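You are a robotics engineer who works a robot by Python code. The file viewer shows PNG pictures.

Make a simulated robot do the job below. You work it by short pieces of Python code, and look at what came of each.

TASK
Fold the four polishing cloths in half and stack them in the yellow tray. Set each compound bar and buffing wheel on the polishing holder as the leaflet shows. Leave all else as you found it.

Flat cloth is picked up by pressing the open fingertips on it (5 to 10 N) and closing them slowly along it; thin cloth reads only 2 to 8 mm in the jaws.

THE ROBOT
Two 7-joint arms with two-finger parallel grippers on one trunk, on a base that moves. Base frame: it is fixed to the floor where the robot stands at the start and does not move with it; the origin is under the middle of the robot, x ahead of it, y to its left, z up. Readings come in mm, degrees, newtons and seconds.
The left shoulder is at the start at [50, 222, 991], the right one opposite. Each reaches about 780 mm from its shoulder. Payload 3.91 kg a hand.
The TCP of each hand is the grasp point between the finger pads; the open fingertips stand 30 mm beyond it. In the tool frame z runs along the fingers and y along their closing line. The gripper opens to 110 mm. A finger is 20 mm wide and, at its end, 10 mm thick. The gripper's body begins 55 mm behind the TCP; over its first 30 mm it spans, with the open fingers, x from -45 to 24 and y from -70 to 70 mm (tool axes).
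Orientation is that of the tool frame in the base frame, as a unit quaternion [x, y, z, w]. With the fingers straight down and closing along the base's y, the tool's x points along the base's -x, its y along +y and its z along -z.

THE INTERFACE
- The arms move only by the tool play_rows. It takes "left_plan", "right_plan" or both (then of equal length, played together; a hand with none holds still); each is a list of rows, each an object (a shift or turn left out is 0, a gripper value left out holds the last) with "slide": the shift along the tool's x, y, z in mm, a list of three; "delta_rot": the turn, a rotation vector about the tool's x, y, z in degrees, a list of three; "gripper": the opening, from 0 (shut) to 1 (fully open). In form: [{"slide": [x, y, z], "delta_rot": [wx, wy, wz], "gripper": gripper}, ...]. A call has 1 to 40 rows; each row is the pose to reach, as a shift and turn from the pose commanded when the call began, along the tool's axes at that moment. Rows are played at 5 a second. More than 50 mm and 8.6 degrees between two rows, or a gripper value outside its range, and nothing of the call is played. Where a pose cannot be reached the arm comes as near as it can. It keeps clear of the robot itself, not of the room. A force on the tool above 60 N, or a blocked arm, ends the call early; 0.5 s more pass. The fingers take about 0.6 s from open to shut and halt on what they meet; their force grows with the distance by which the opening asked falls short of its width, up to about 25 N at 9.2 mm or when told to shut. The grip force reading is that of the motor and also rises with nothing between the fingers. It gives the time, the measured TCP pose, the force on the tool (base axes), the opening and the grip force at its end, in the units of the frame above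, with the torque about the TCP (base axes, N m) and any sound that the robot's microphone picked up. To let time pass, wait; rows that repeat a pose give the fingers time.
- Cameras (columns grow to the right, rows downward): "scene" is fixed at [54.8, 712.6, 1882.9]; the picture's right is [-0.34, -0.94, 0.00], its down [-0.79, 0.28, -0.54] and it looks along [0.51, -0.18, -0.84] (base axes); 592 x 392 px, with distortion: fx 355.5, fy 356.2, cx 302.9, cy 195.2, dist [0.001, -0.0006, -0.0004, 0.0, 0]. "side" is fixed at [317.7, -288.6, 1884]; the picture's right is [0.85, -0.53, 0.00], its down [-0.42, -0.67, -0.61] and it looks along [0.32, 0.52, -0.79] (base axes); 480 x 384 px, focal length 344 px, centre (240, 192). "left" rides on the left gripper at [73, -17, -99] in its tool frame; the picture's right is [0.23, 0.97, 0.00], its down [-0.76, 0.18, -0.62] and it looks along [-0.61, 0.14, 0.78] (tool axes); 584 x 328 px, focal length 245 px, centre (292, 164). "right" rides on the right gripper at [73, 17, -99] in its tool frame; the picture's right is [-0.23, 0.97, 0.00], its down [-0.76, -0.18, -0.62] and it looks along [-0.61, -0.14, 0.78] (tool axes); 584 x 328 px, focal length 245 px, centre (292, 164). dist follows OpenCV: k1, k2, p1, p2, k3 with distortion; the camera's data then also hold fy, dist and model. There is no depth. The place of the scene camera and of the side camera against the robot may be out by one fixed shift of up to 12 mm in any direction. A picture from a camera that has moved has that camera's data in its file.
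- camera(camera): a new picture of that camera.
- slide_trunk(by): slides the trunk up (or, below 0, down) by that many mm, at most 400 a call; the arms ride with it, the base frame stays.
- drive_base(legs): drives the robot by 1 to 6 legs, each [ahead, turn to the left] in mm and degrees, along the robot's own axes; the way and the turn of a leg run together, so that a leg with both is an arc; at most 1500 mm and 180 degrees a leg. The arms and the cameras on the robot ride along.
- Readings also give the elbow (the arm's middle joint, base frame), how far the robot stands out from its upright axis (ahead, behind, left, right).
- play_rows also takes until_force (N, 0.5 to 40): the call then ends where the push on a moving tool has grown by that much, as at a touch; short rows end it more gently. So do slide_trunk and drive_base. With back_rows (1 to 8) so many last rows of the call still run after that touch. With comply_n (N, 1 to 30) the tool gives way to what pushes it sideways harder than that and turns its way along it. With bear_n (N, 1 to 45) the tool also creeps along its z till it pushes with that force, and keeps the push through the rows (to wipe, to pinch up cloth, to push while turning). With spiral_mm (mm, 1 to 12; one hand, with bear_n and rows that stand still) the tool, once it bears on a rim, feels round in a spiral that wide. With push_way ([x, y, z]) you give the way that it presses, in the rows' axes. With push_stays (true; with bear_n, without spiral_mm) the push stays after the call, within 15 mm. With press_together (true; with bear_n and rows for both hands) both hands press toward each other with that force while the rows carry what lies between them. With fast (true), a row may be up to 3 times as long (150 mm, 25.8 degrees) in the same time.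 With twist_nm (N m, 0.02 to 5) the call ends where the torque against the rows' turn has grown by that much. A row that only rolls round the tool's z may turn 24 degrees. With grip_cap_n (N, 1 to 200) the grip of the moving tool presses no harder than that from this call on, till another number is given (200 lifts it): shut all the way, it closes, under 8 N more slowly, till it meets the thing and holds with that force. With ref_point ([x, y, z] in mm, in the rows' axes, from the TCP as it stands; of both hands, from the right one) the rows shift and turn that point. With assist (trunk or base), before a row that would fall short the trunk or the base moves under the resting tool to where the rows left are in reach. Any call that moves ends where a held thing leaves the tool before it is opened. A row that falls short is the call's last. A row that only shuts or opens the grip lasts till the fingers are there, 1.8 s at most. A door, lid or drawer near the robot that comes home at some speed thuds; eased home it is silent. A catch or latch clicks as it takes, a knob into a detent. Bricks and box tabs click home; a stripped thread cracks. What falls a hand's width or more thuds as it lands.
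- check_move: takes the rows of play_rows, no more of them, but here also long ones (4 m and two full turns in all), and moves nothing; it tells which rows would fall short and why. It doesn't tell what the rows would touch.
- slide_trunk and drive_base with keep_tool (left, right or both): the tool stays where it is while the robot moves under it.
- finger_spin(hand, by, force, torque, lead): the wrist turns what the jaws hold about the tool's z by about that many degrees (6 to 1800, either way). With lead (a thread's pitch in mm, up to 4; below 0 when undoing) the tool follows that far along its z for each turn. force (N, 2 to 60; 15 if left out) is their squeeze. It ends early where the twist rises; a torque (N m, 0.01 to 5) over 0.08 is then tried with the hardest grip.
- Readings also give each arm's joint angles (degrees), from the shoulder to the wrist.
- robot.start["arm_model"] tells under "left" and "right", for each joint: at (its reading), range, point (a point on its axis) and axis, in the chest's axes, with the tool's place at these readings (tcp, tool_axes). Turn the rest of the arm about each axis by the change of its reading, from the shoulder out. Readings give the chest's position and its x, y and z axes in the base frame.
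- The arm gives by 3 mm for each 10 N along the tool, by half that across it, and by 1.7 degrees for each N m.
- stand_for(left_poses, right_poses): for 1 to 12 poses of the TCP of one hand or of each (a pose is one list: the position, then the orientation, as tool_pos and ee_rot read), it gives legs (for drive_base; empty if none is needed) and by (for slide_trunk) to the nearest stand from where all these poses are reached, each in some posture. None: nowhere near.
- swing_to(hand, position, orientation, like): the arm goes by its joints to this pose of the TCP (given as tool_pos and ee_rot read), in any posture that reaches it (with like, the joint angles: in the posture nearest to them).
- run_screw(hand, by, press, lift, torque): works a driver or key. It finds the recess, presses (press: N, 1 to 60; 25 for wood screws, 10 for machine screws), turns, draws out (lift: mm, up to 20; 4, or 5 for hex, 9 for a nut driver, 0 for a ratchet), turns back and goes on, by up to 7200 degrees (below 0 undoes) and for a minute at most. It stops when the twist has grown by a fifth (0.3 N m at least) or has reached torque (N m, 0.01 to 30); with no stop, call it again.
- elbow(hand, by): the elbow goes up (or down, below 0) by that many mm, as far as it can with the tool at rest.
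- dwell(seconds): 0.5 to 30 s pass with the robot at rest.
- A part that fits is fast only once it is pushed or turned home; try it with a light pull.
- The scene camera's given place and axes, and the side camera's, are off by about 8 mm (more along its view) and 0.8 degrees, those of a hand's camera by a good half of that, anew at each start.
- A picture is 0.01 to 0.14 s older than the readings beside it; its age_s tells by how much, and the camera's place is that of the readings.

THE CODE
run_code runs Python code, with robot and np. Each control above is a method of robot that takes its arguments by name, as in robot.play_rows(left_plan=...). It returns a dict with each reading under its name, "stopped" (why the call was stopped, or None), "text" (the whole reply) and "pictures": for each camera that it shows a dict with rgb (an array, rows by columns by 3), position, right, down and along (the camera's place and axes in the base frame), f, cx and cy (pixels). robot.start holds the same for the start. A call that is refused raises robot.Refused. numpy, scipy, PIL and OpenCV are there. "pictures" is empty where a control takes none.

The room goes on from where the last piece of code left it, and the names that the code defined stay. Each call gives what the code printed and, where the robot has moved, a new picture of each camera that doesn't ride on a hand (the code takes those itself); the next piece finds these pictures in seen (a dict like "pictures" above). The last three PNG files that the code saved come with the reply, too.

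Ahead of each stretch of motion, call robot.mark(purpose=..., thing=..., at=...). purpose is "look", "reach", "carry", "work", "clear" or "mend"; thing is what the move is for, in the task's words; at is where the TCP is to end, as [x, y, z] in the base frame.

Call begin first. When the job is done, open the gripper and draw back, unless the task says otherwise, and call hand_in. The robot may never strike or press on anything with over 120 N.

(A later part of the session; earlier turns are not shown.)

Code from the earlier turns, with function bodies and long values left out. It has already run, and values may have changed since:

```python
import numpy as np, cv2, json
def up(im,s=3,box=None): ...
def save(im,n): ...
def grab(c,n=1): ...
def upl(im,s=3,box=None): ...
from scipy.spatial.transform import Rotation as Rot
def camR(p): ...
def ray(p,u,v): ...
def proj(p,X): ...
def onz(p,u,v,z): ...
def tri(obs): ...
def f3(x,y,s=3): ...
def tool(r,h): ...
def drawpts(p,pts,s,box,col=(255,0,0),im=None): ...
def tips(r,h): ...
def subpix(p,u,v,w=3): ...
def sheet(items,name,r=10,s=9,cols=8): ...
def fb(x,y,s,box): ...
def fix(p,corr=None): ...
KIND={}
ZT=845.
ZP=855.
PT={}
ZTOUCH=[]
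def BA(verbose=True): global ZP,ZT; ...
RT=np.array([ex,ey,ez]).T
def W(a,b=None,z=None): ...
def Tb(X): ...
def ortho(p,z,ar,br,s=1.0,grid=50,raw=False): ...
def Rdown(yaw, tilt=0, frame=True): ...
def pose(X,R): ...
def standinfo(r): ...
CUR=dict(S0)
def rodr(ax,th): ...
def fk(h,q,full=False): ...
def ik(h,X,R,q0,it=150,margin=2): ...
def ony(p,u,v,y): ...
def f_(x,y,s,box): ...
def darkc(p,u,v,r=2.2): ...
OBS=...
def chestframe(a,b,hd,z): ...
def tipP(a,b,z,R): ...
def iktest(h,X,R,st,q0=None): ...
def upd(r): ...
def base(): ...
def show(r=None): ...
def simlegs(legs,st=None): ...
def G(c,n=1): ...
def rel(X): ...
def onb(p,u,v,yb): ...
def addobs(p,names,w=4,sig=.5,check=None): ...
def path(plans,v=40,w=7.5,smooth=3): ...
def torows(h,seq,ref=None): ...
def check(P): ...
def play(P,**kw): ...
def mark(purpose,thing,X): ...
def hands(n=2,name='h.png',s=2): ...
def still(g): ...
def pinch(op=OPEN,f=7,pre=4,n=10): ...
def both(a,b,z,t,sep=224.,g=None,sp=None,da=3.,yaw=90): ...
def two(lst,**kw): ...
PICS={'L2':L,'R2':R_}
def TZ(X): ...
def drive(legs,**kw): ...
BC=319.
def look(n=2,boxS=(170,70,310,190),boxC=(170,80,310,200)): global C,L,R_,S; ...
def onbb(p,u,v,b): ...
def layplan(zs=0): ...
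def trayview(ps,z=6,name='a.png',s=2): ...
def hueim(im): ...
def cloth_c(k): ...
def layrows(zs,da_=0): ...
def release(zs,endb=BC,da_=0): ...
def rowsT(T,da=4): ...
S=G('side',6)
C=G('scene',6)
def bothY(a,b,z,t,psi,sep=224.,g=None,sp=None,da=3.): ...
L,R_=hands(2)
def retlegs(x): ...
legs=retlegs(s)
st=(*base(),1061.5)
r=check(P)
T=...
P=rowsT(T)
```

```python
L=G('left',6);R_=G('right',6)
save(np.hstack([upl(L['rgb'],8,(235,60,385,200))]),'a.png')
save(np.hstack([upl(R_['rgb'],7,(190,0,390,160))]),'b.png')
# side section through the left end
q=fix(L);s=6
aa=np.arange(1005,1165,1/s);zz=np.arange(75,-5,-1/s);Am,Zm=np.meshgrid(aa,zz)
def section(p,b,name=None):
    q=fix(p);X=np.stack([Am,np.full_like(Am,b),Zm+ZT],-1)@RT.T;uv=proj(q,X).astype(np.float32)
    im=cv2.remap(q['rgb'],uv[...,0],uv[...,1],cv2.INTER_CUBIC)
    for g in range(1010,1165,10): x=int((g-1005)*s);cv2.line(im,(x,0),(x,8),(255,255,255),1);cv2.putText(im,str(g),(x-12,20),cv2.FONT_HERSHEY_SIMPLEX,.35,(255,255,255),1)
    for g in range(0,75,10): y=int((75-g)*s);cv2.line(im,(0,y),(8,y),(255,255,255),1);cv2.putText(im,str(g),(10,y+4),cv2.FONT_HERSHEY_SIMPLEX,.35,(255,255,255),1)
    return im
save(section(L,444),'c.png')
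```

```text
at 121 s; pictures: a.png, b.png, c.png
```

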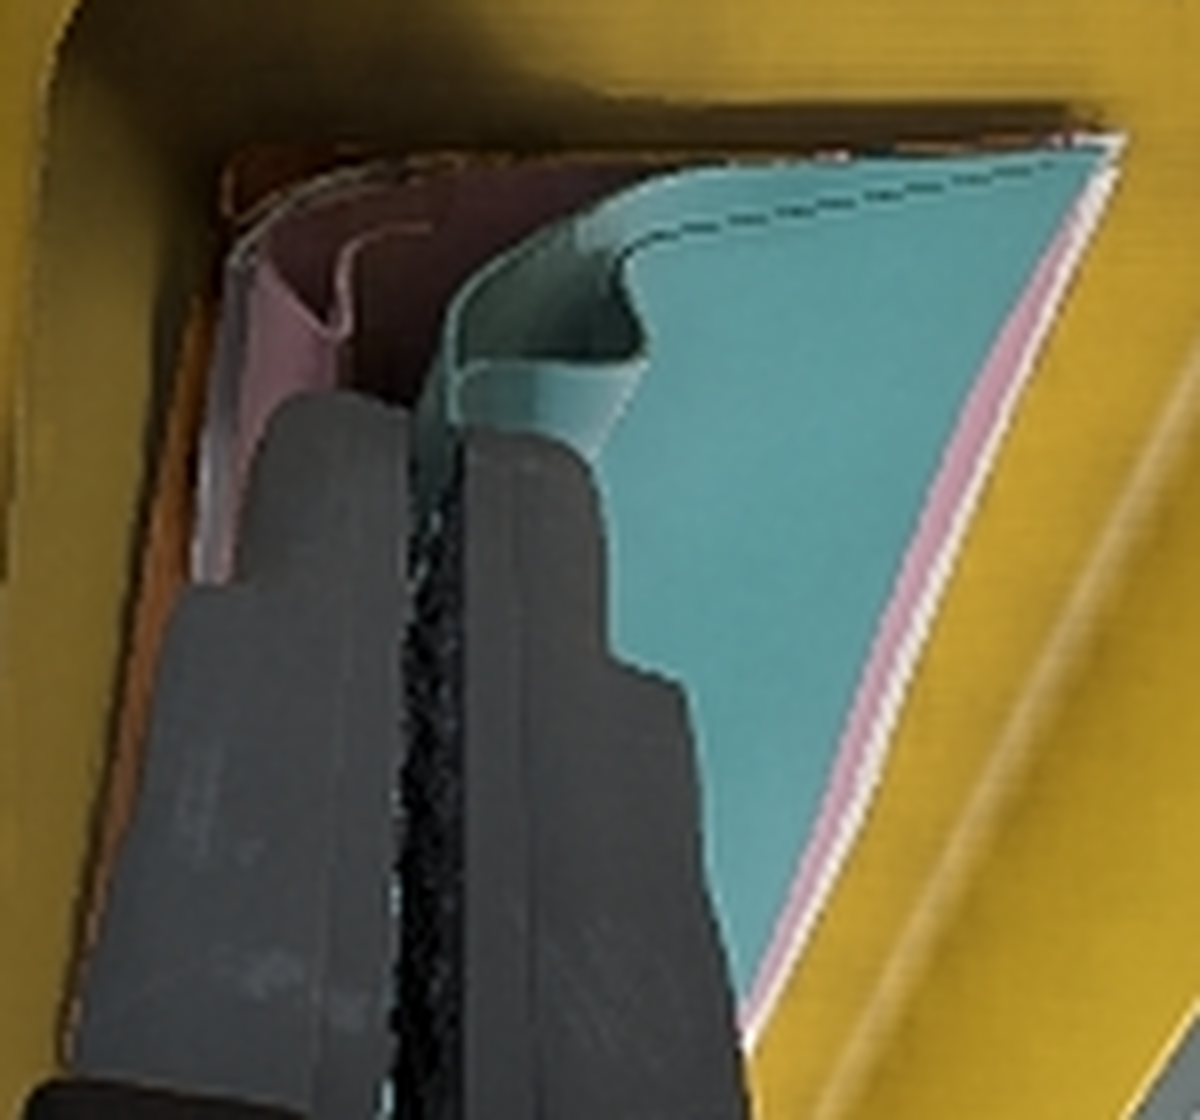

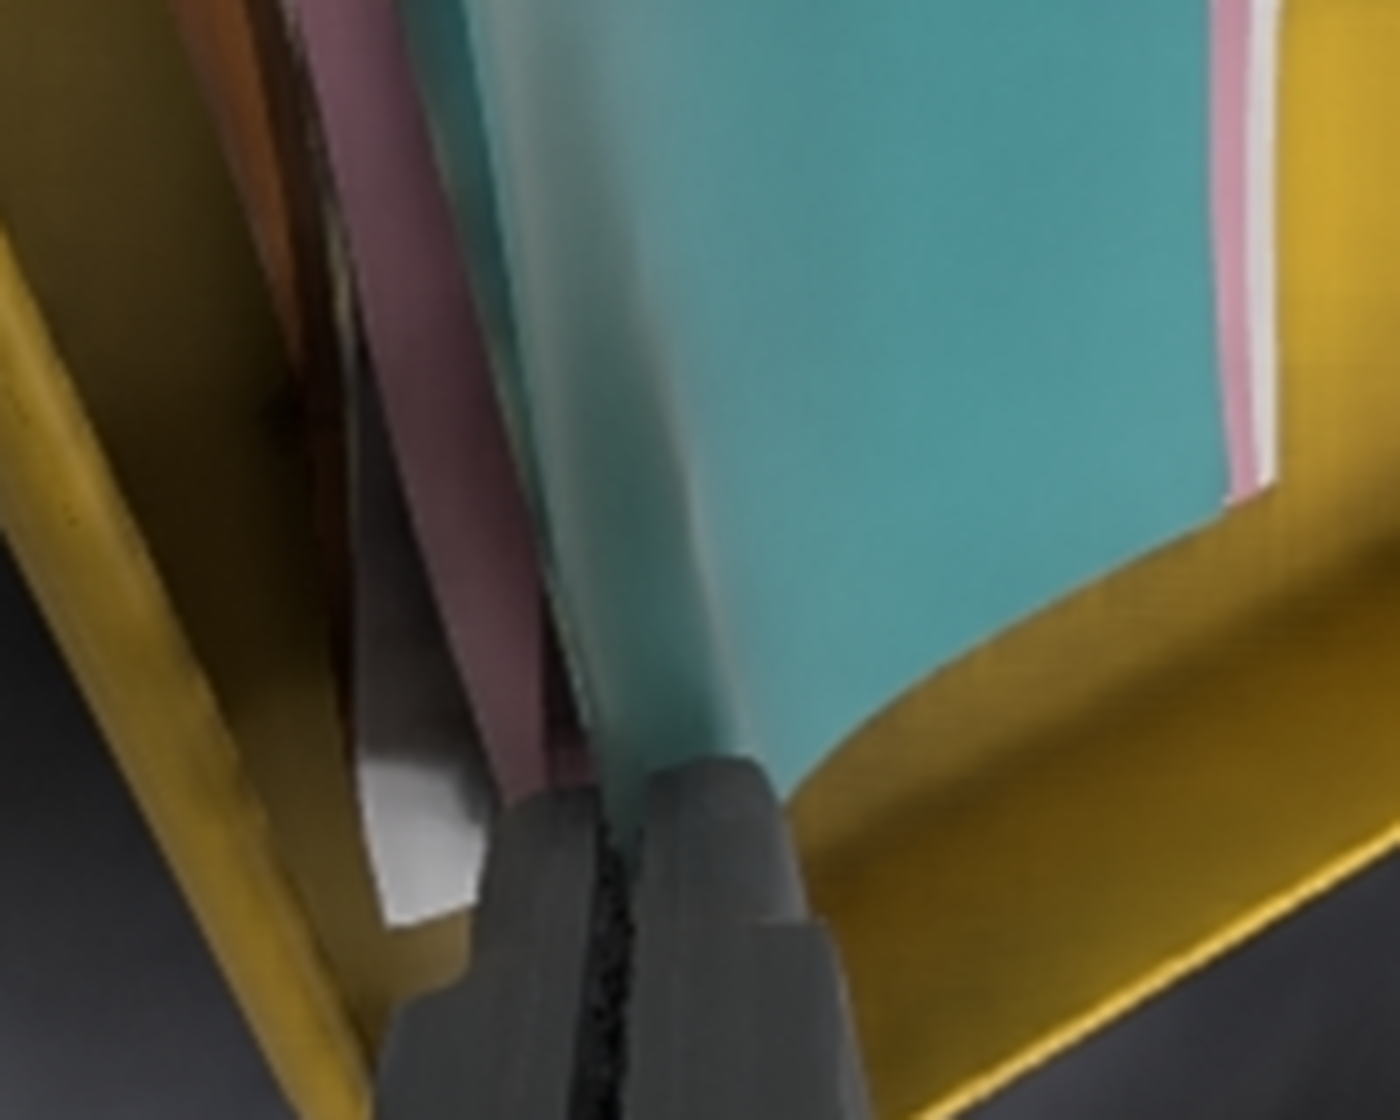

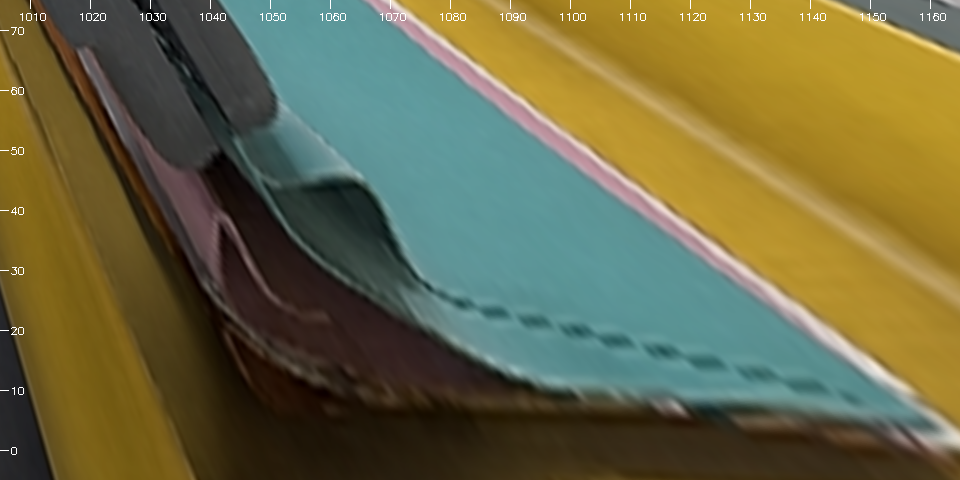

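```python
P=rowsT([(1042,BC,43,28,0),(1039,BC,42,26.5,0),(1041,BC,43,27,8),(1042,BC,46,27,14),(1037,BC,60,26,16),(1026,BC,82,24,18),(1005,BC,104,21,24),(982,BC,118,18,32),(968,BC,123,16,38)])
mark('clear','teal polishing cloth',P['left'][-1][0])
play(P)
look(4);PICS['L11']=L;PICS['R11']=R_
save(np.hstack([section(L,444)]),'c.png')
```

```text
t 123.0 base [322.9 294.7   0.8] chest z 1062.2
  left tip [970.4 430.8 124. ] zdir [ 0.273  0.001 -0.962] w 37.6 gf 0.0 F [ 1.5 -0.2  1.2] q [100.  12. -84.  43.  82. -90. -59.]
  right tip [965.9 206.5 124.3] zdir [ 0.271  0.004 -0.963] w 38.3 gf 0.1 F [ 0.4 -0.7  0.9] q [ 100.    8.  -82.   43. -100.   91.  -55.]
  NOTE ["left joints allow a turn about the tool's z of: [110.0, -230.0]", "right joints allow a turn about the tool's z of: [230.0, -110.0]", 'stops so far: 1']
at 123 s; pictures: scene, side, h.png, a.png, c.png
```

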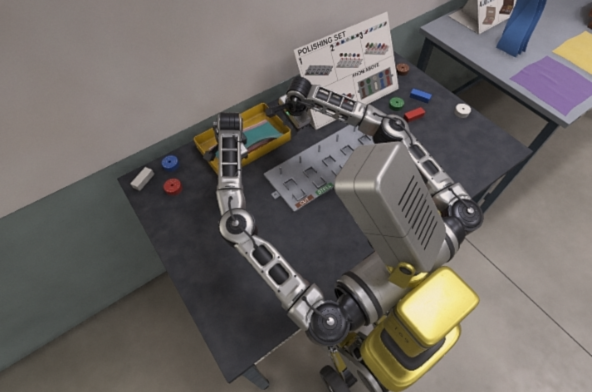

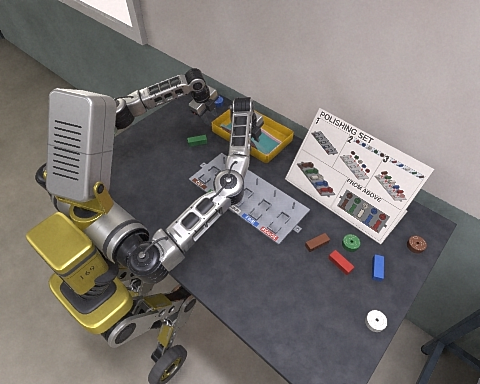

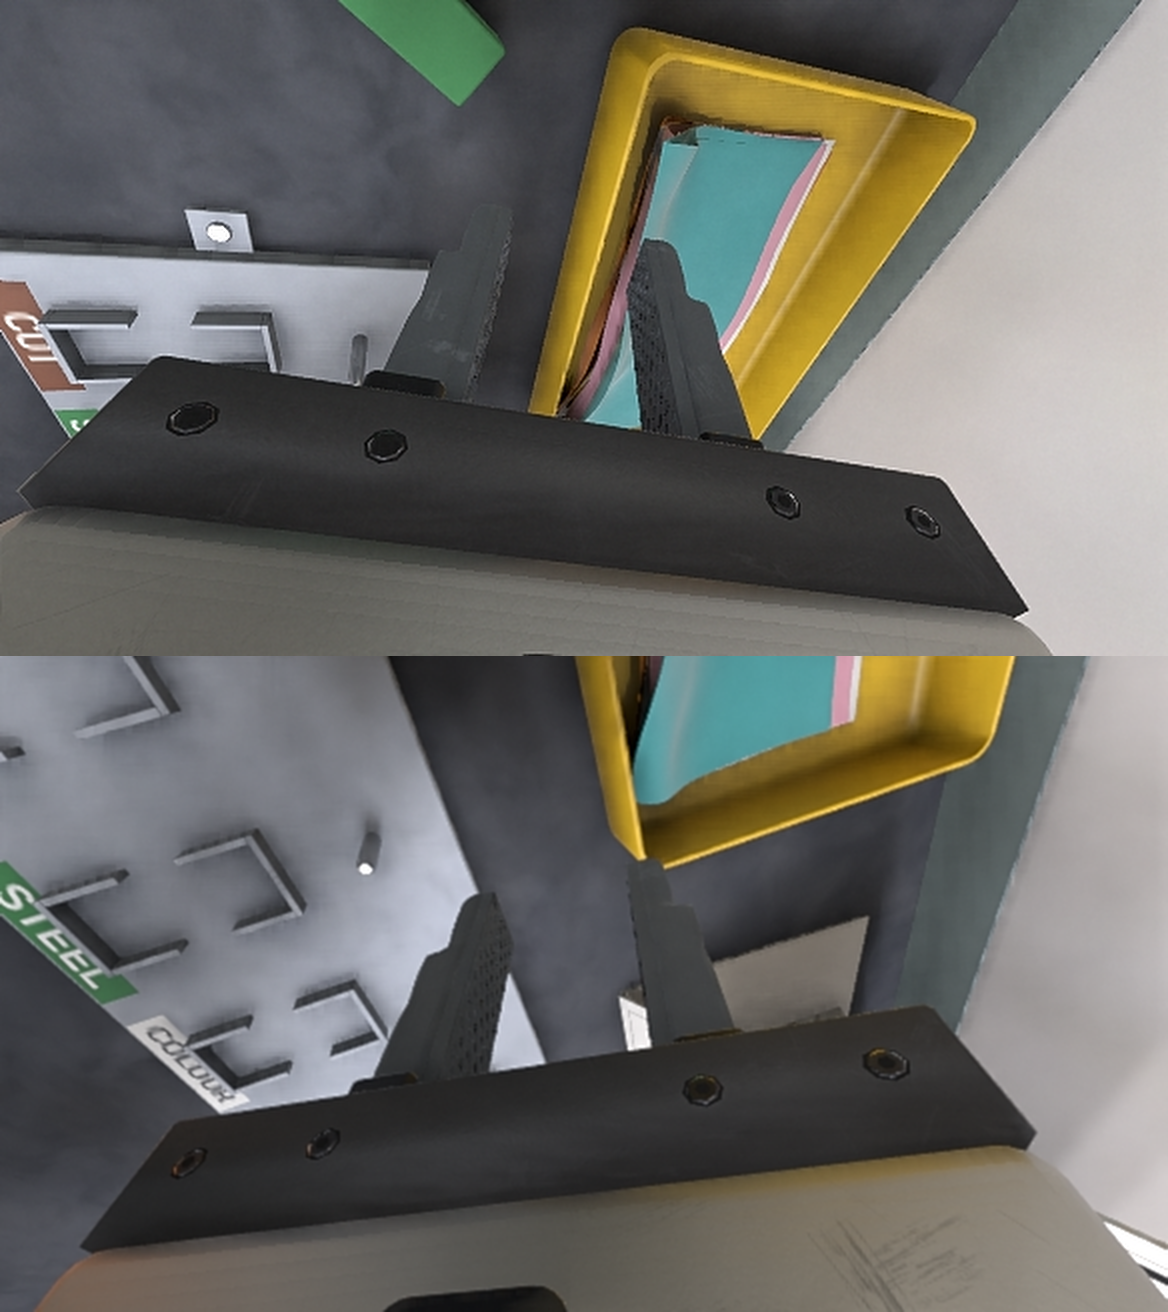

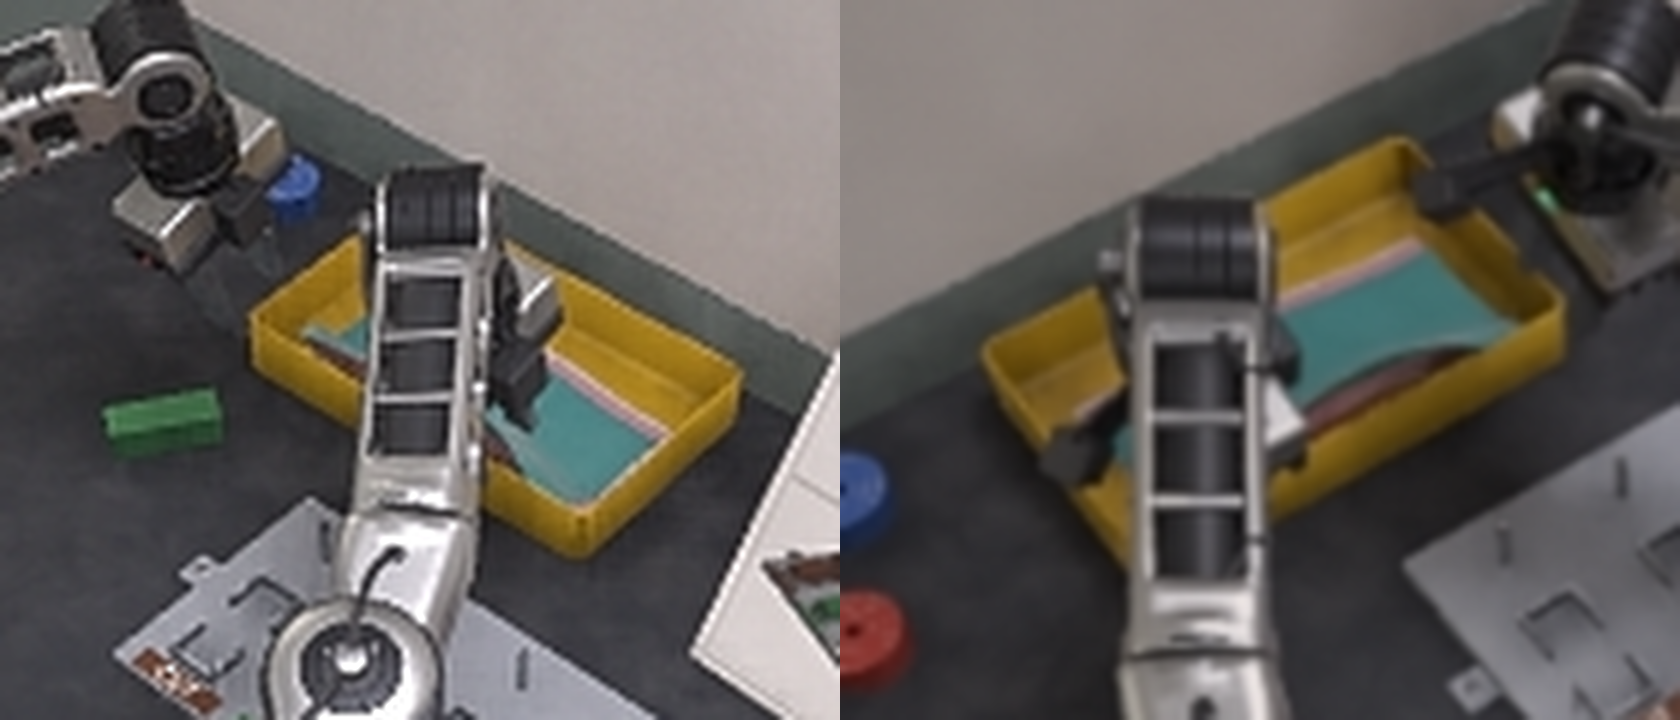

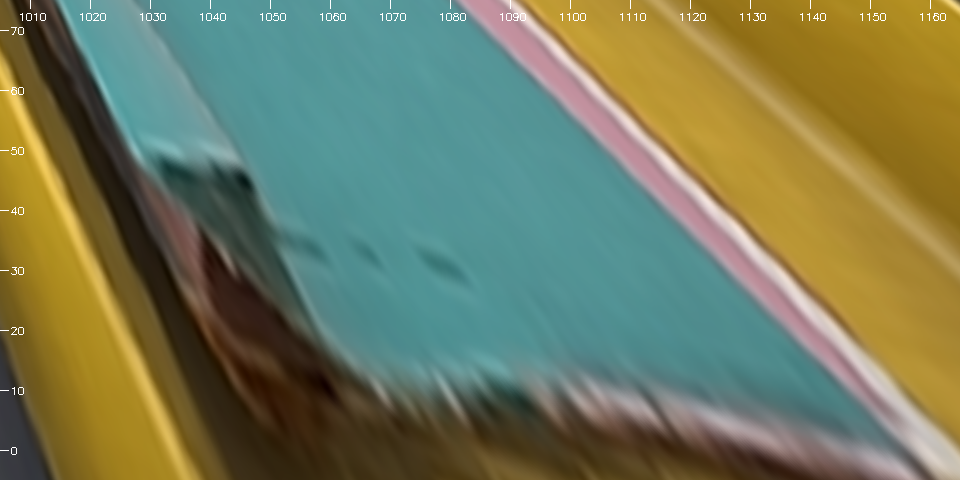

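```python
def robotP(x,y,z,yaw,tilt=0,st=None):
    a,b,h=st or base();Rz=Rot.from_euler('z',h,degrees=True).as_matrix();o=Rz@np.array([x,y,0])
    R=RT@Rz@RT.T@Rdown(yaw,tilt);return tipP(a+o[0],b+o[1],z,R),R
P=path({'left':[(*robotP(390,400,140,90),76)],'right':[(*robotP(330,-210,150,100),60)]})
check(P)
mark('clear','polishing cloths',P['left'][-1][0])
play(P)
L,R_=hands(3);PICS['L12']=L;PICS['R12']=R_
S=G('side',10);C=G('scene',10);trayview([S,C],z=12,name='b.png')
save(np.hstack([upl(S['rgb'],9,(205,98,300,168)),upl(C['rgb'],9,(190,100,295,170))]),'a.png')
```

```text
13 rows: every row is in reach
t 126.1 base [322.9 294.7   0.8] chest z 1061.3
  left tip [708.  700.1 139.6] zdir [ 0.002 -0.006 -1.   ] w 76.6 gf 0.0 F [ 0.4 -1.6 -1.4] q [ 103.   74.  -77.   99.   98. -114.  -63.]
  right tip [655.5  91.  149.8] zdir [-0.001 -0.001 -1.   ] w 59.4 gf 0.0 F [ 0.5 -1.   2.2] q [110.  56. -79. 122. -65. 107. -30.]
  NOTE ["left joints allow a turn about the tool's z of: [110.0, -230.0]", "right joints allow a turn about the tool's z of: [210.0, -140.0]", 'stops so far: 1']
at 126 s; pictures: scene, side, h.png, b.png, a.png
```

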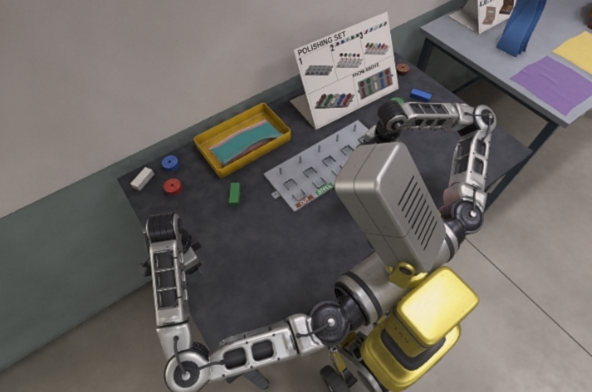

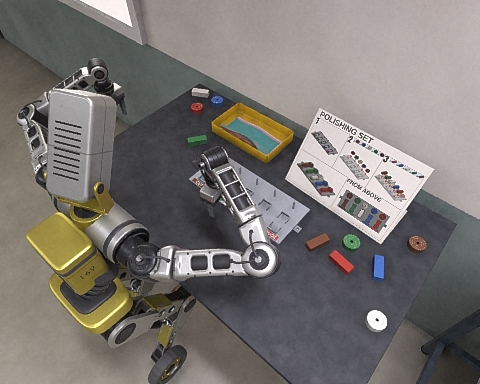

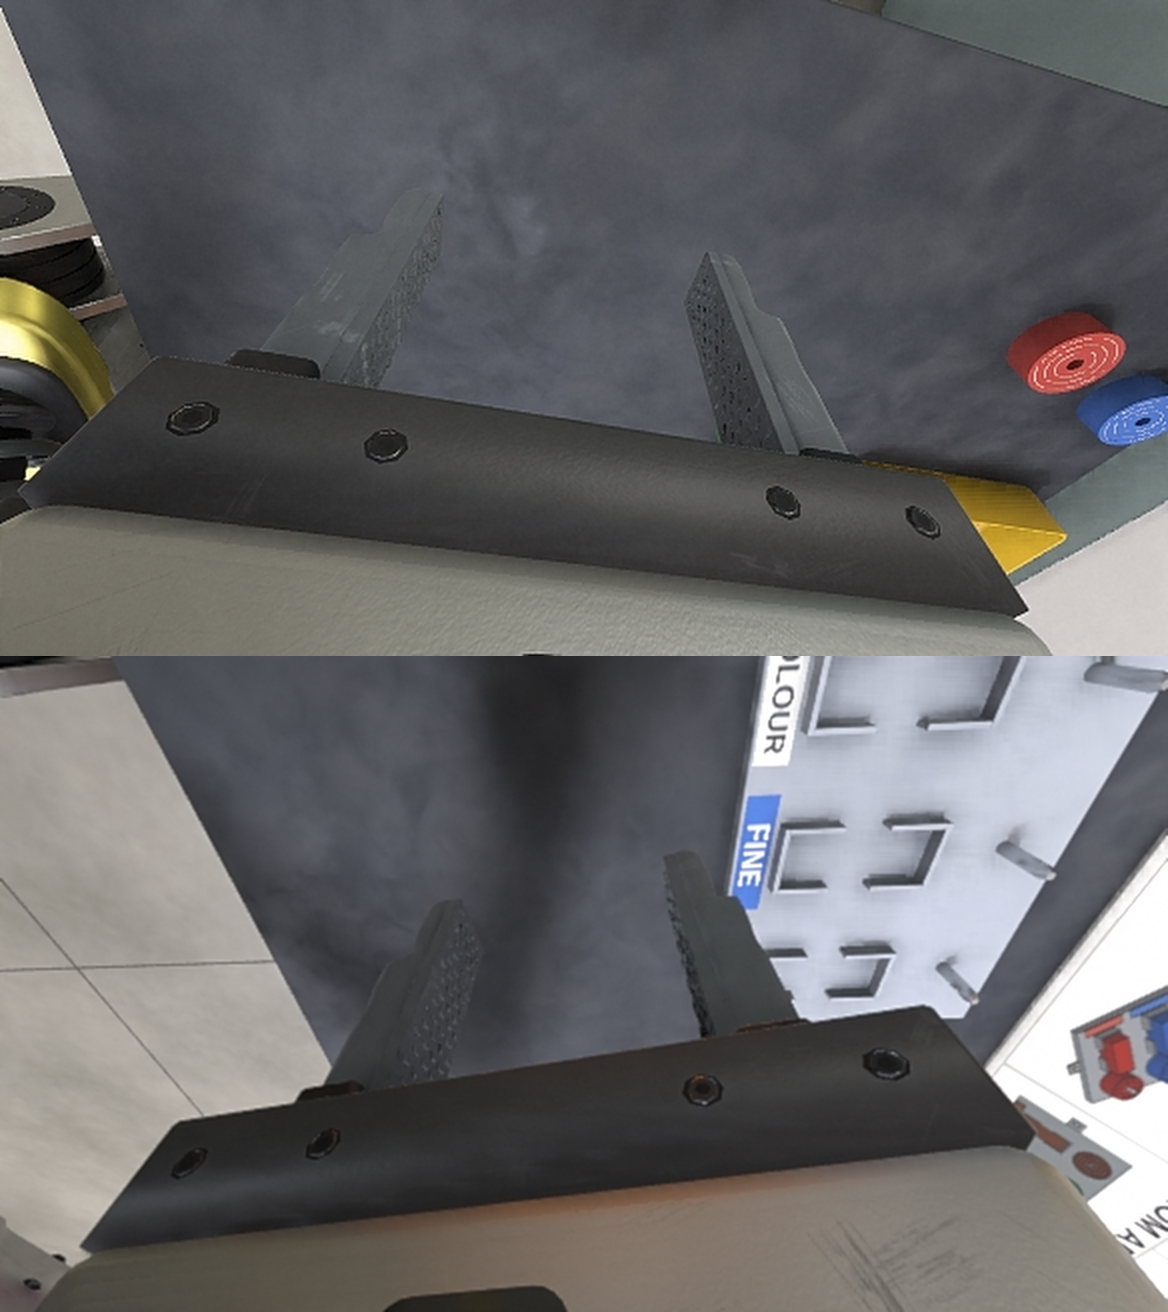

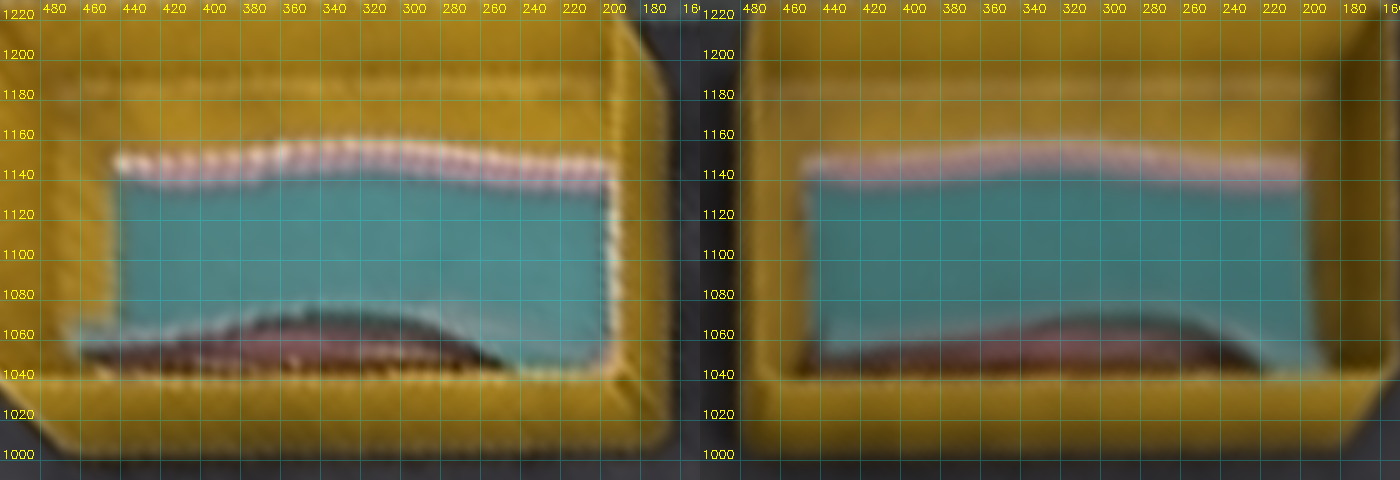

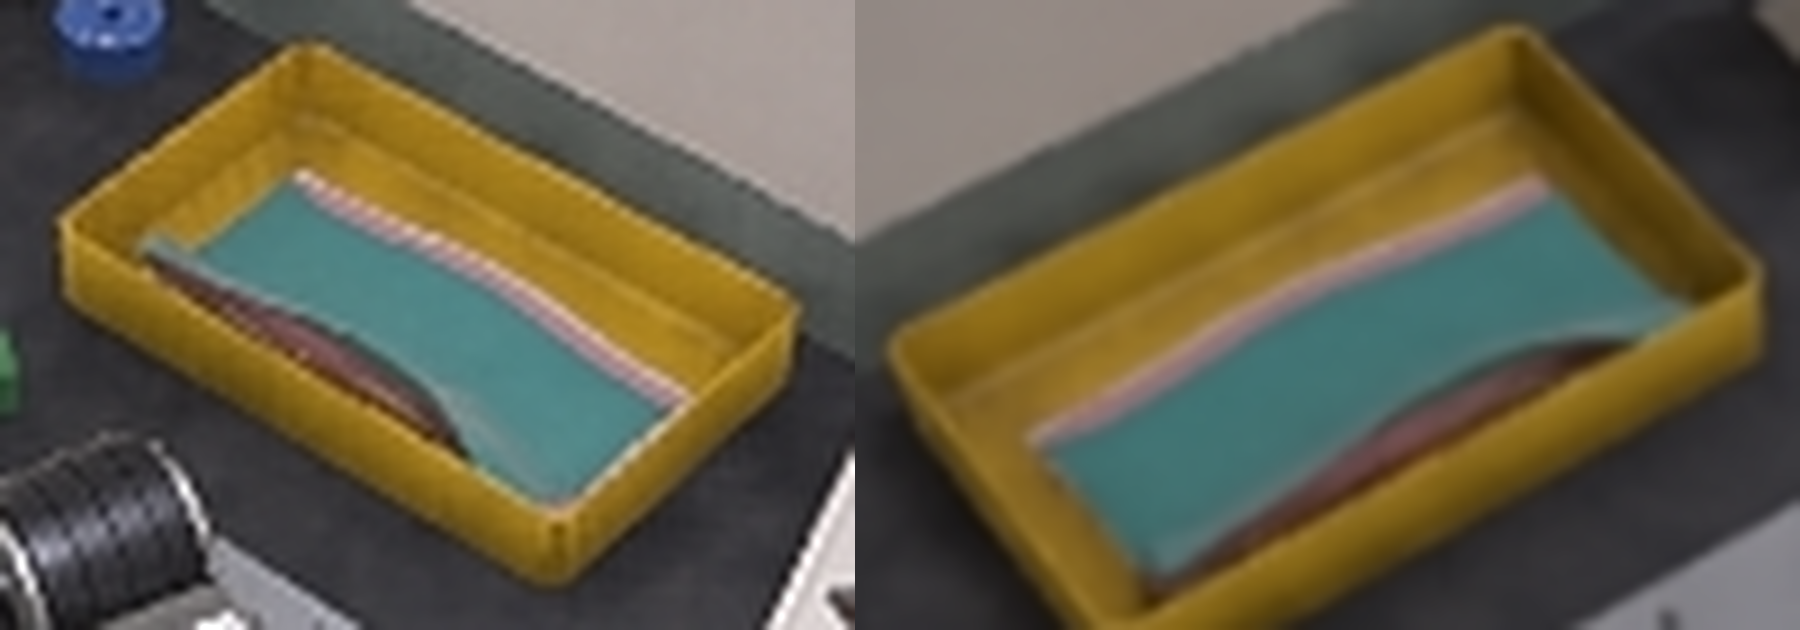

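```python
legs=[[-75,0],[0,-93.6],[-205,0]];print(simlegs(legs))
mark('reach','red buffing wheel',W(1060,625,ZT+35))
drive(legs)
L=G('left',3);PICS['L13']=L;save(upl(L['rgb'],2),'h.png')
```

```text
(np.float64(257.8851875014681), np.float64(498.3880023515708), np.float64(-92.8))
t 132.6 base [258.3 499.2 -93. ] chest z 1061.3
  left tip [641.   91.9 139.5] zdir [-0.004 -0.001 -1.   ] w 76.6 gf 0.0 F [-0.5  0.7 -1. ] q [ 103.   74.  -77.   99.   98. -114.  -63.]
  right tip [ 36.1 179.6 149.6] zdir [ 0.     0.002 -1.   ] w 59.4 gf 0.1 F [-0.6  0.5  1. ] q [110.  56. -79. 122. -65. 107. -30.]
  took 6.5 ['stops so far: 1']
at 133 s; pictures: scene, side, h.png
```

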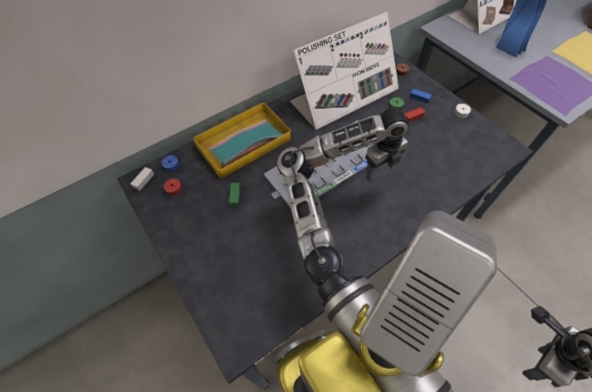

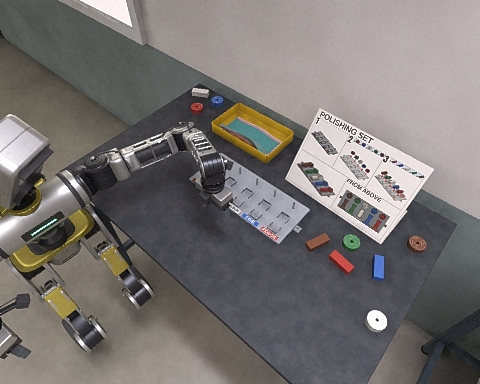

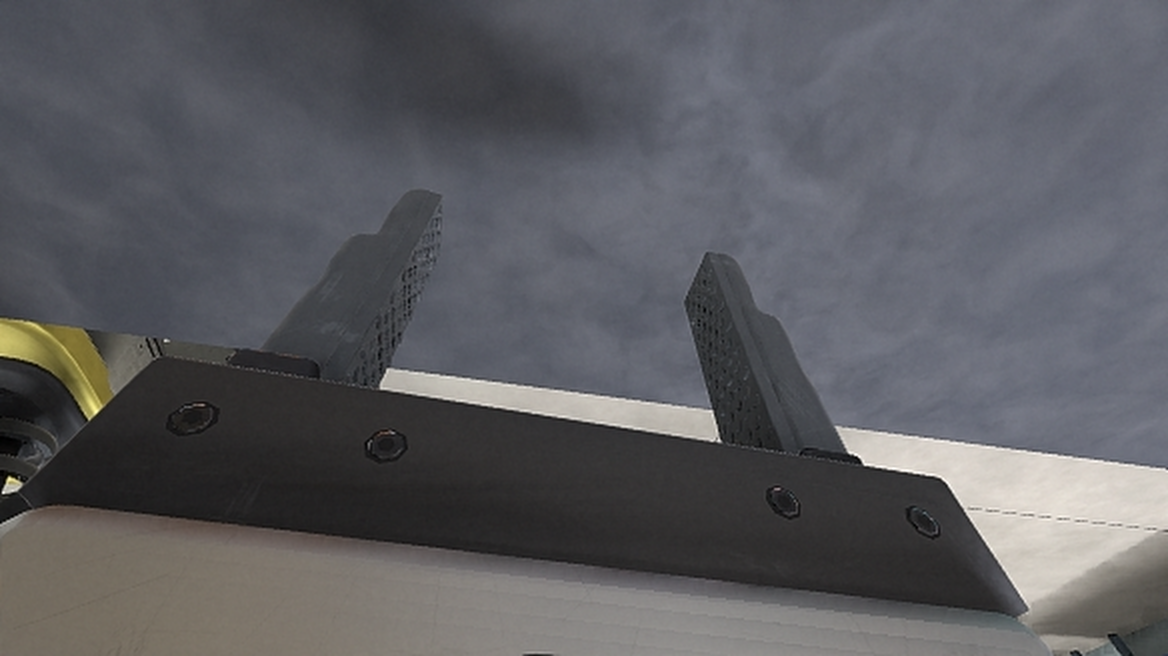

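```python
def seen_in(p,X,margin=6):
    q=fix(p);u,v=proj(q,X);c=camR(q)@(X-q['position'])
    return c[2]>20 and margin<u<p['rgb'].shape[1]-margin and margin<v<p['rgb'].shape[0]-margin
it=[];cand=[]
for k,p in PICS.items():
    for n in('h_fl','h_nl','h_nr','h_fr'):
        if seen_in(p,PT[n]) and not any(o[0] is p and o[1]==n for o in OBS):
            u,v=proj(fix(p),PT[n]);u2,v2=subpix(p,u,v,3);it.append((f'{len(cand)} {k} {n}',p,u2,v2));cand.append((p,n,u2,v2))
sheet(it,'a.png',cols=8)
it=[];cand2=[]
PB=[297.5,212,126.5,41,-44.5]
for k,p in PICS.items():
    for i,b in enumerate(PB):
        X=W(898,b,ZP+40)
        if seen_in(p,X):
            u,v=proj(fix(p),X)
            if v<150+0.0*u or True: it.append((f'{len(cand2)} {k} p{i}',p,u,v));cand2.append((p,i,u,v))
sheet(it,'b.png',cols=9,r=10,s=8)
```

```text
at 133 s; pictures: a.png, b.png
```

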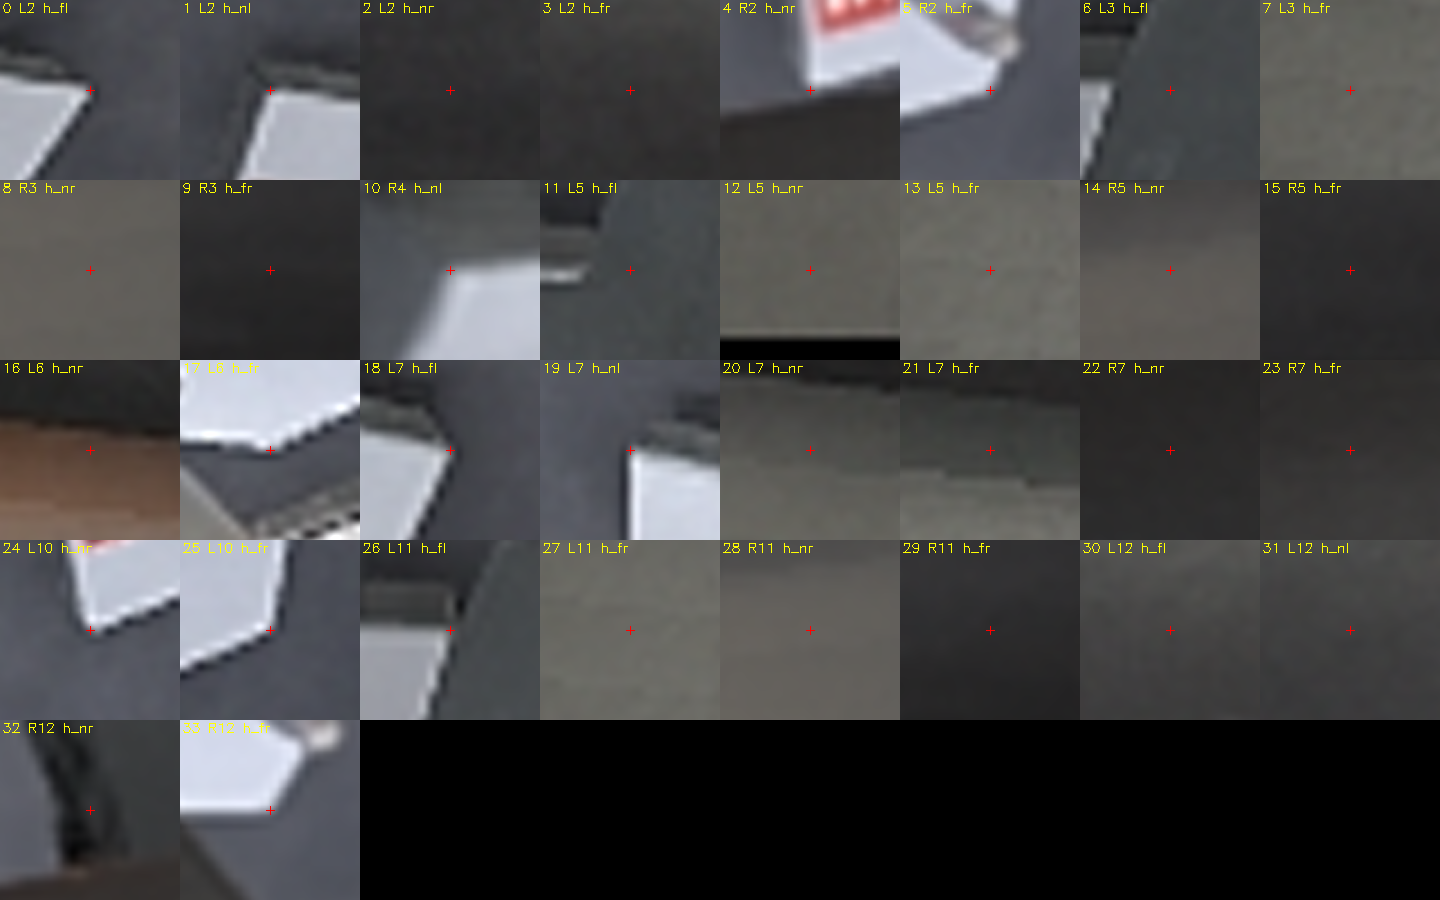

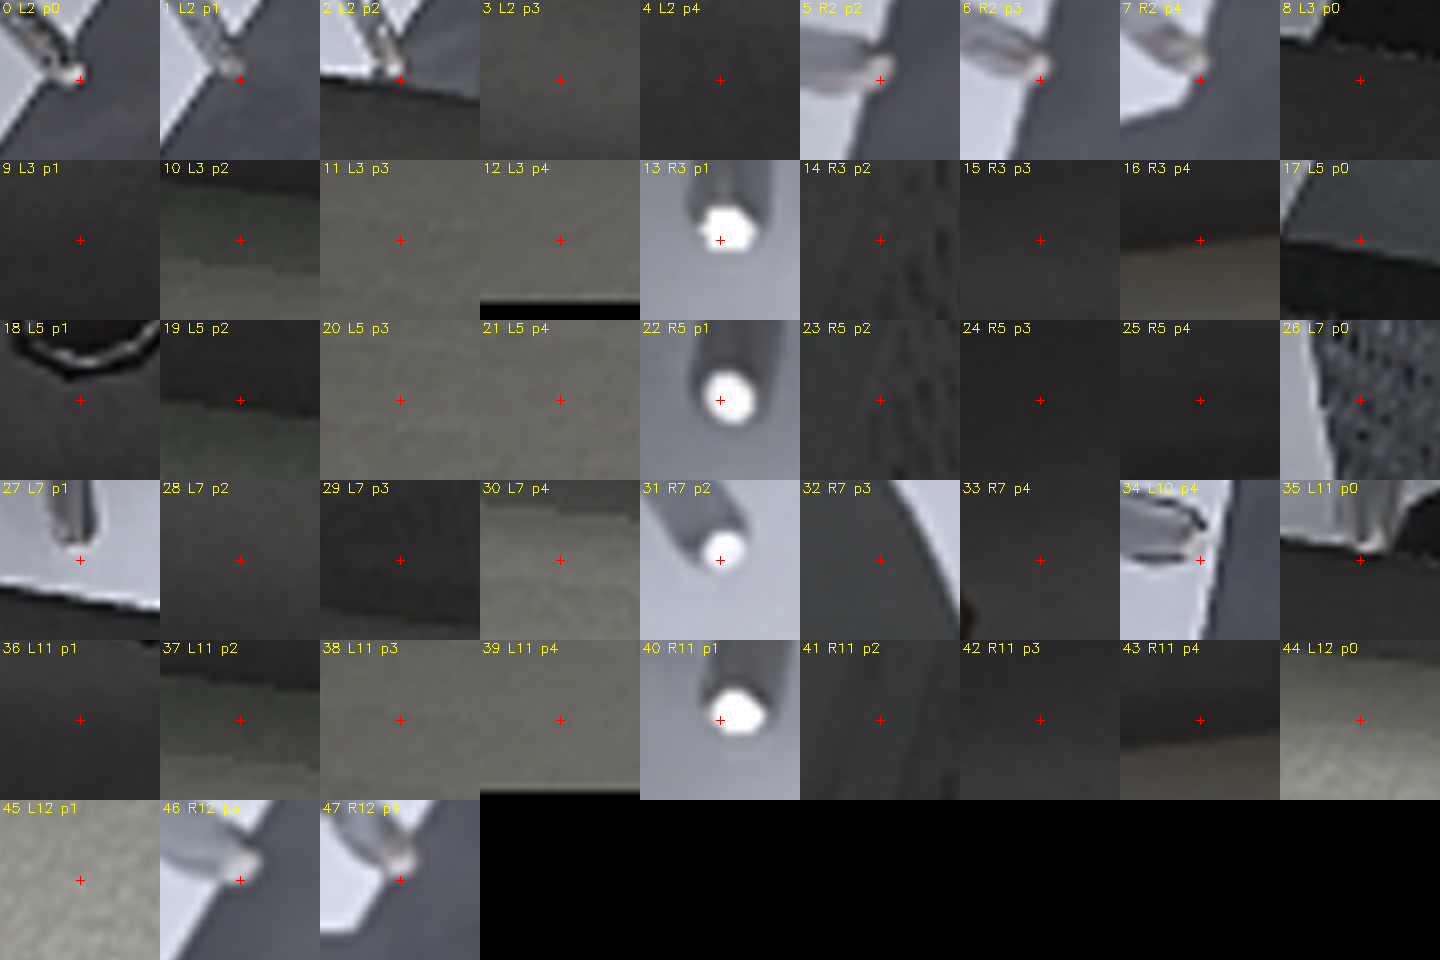

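```python
for i in (0,1,4,5,10,17,18,19,24,25,26,33): p,n,u,v=cand[i];OBS.append((p,n,u,v,.6))
for i,(dx,dy) in {0:(-10,-6),1:(-9,-12),2:(-7,-13),5:(-1,-10),6:(-1,-12),7:(-2,-14),13:(7,-11),22:(10,-2),27:(-3,-20),31:(4,-10),34:(-3,-17),40:(17,-8),46:(2,-15),47:(0,-17)}.items():
    p,k,u,v=cand2[i];n='peg%d'%k;OBS.append((p,n,u+dx/8,v+dy/8,.6));KIND[n]='free';PT.setdefault(n,W(898,PB[k],ZP+38))
p=PICS['L11'];OBS.append((p,'peg0',cand2[35][2]+9/8,cand2[35][3]-17/8,1.))
for k,pn,uv in [('red','L12',f3(1074,364,2)),('blue','L12',f3(1143,422,2)),('green','L8',f3(957,366,2)),('brown','L8',f3(1122,464,2)),('white','R8',f3(1026,908-656,2)),('white','R9',f3(1050,977-656,2)),('green','L10',f3(894,311,2)),('white','R10',f3(955,869-656,2))]:
    u,v=darkc(PICS[pn],*uv,r=1.2);OBS.append((PICS[pn],'w0_'+k,u,v,.7))
ZTOUCH[:]=[849.0]
sd=BA()
for n in PT:
    if n[:2] in('h_','pe','w0'): print(n,np.round(TZ(PT[n]),1),sd[n])
save(np.vstack([np.hstack([ortho(PICS[k],ZP+10,(755,935),br,4,grid=10) for k,br in row]) for row in [[('L7',(170,350)),('R7',(0,180))],[('R11',(80,260)),('L8',(-110,70))]]]),'a.png')
```

```text
ZT 848.6 0.4 ZP 859.7 cost 29.0
scene [ 5.87  4.13 -0.76  0.6   0.46  0.39]
side [ 7.75 -0.18  0.66 -0.27 -0.08 -0.21]
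left [4.19 1.11 0.6  0.11 0.2  0.15]
right [ 4.49  2.48 -1.58  0.07 -0.36  0.25]
  big left [390.5 281.7 962.9] [-2.1 -0.2]
  big left [410.5 281.7 962.9] [-2.4  1.1]
h_fl [934.6 346.6  11. ] [0.5 0.5 0.7]
h_fr [934.8 -92.4  11.1] [0.7 0.5 0.7]
h_nl [745.6 346.4  11.1] [0.4 0.4 0.6]
h_nr [746.  -92.1  11. ] [0.5 0.6 0.7]
w0_blue [1170.6  592.9   21.8] [2.5 0.9 1.8]
w0_brown [1047.4 -445.2   21.9] [2.1 1.5 1.7]
w0_green [ 907.4 -275.2   21.9] [1.5 1.3 1.6]
w0_red [1071.1  629.    21.4] [2.3 0.8 1.9]
w0_white [ 727.1 -462.2   20.8] [1.  0.7 1. ]
peg0 [899.1 296.7  47. ] [1.  0.9 1.3]
peg1 [898.4 211.5  46.4] [0.3 0.5 1. ]
peg2 [898.9 127.2  48.5] [0.8 0.5 1.1]
peg3 [897.8  43.   49.8] [5.4 1.4 4.8]
peg4 [899.  -43.   48.1] [3.1 1.3 2.8]
at 133 s; pictures: a.png
```

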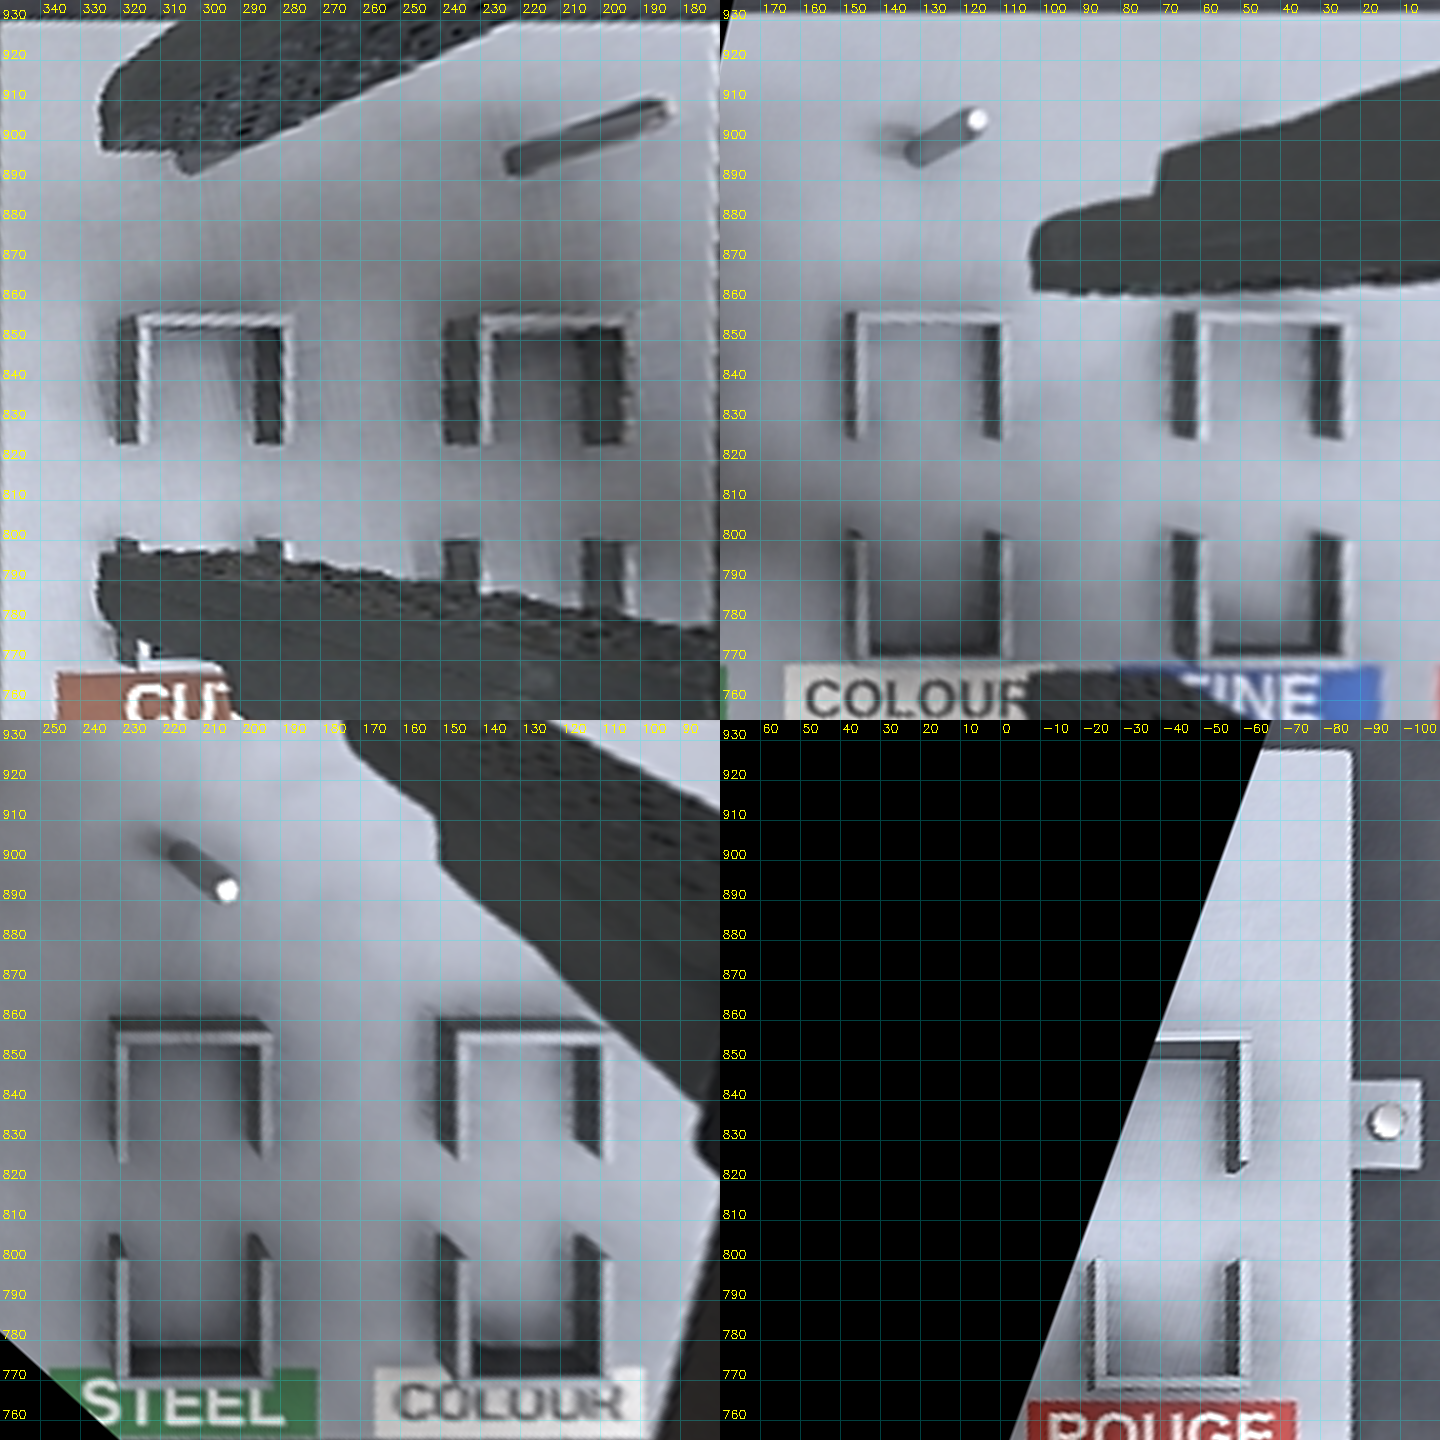

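```python
PEG=[(898.6,b) for b in (297,212,127,42,-43)]
POC=[(812.3,b) for b in (297,212,127,42,-43)]
save(np.hstack([ortho(PICS['R9'],ZT+21.5,(685,770),(-505,-420),8,grid=10),ortho(PICS['L8'],ZT+21.5,(865,950),(-318,-233),8,grid=10)]),'a.png')
save(ortho(PICS['L8'],ZT+22,(770,950),(-440,-130),5,grid=10),'b.png')
save(np.hstack([ortho(PICS['L10'],ZT+22,(770,950),(-440,-130),4,grid=10)]),'c.png')
```

```text
at 133 s; pictures: a.png, b.png, c.png
```

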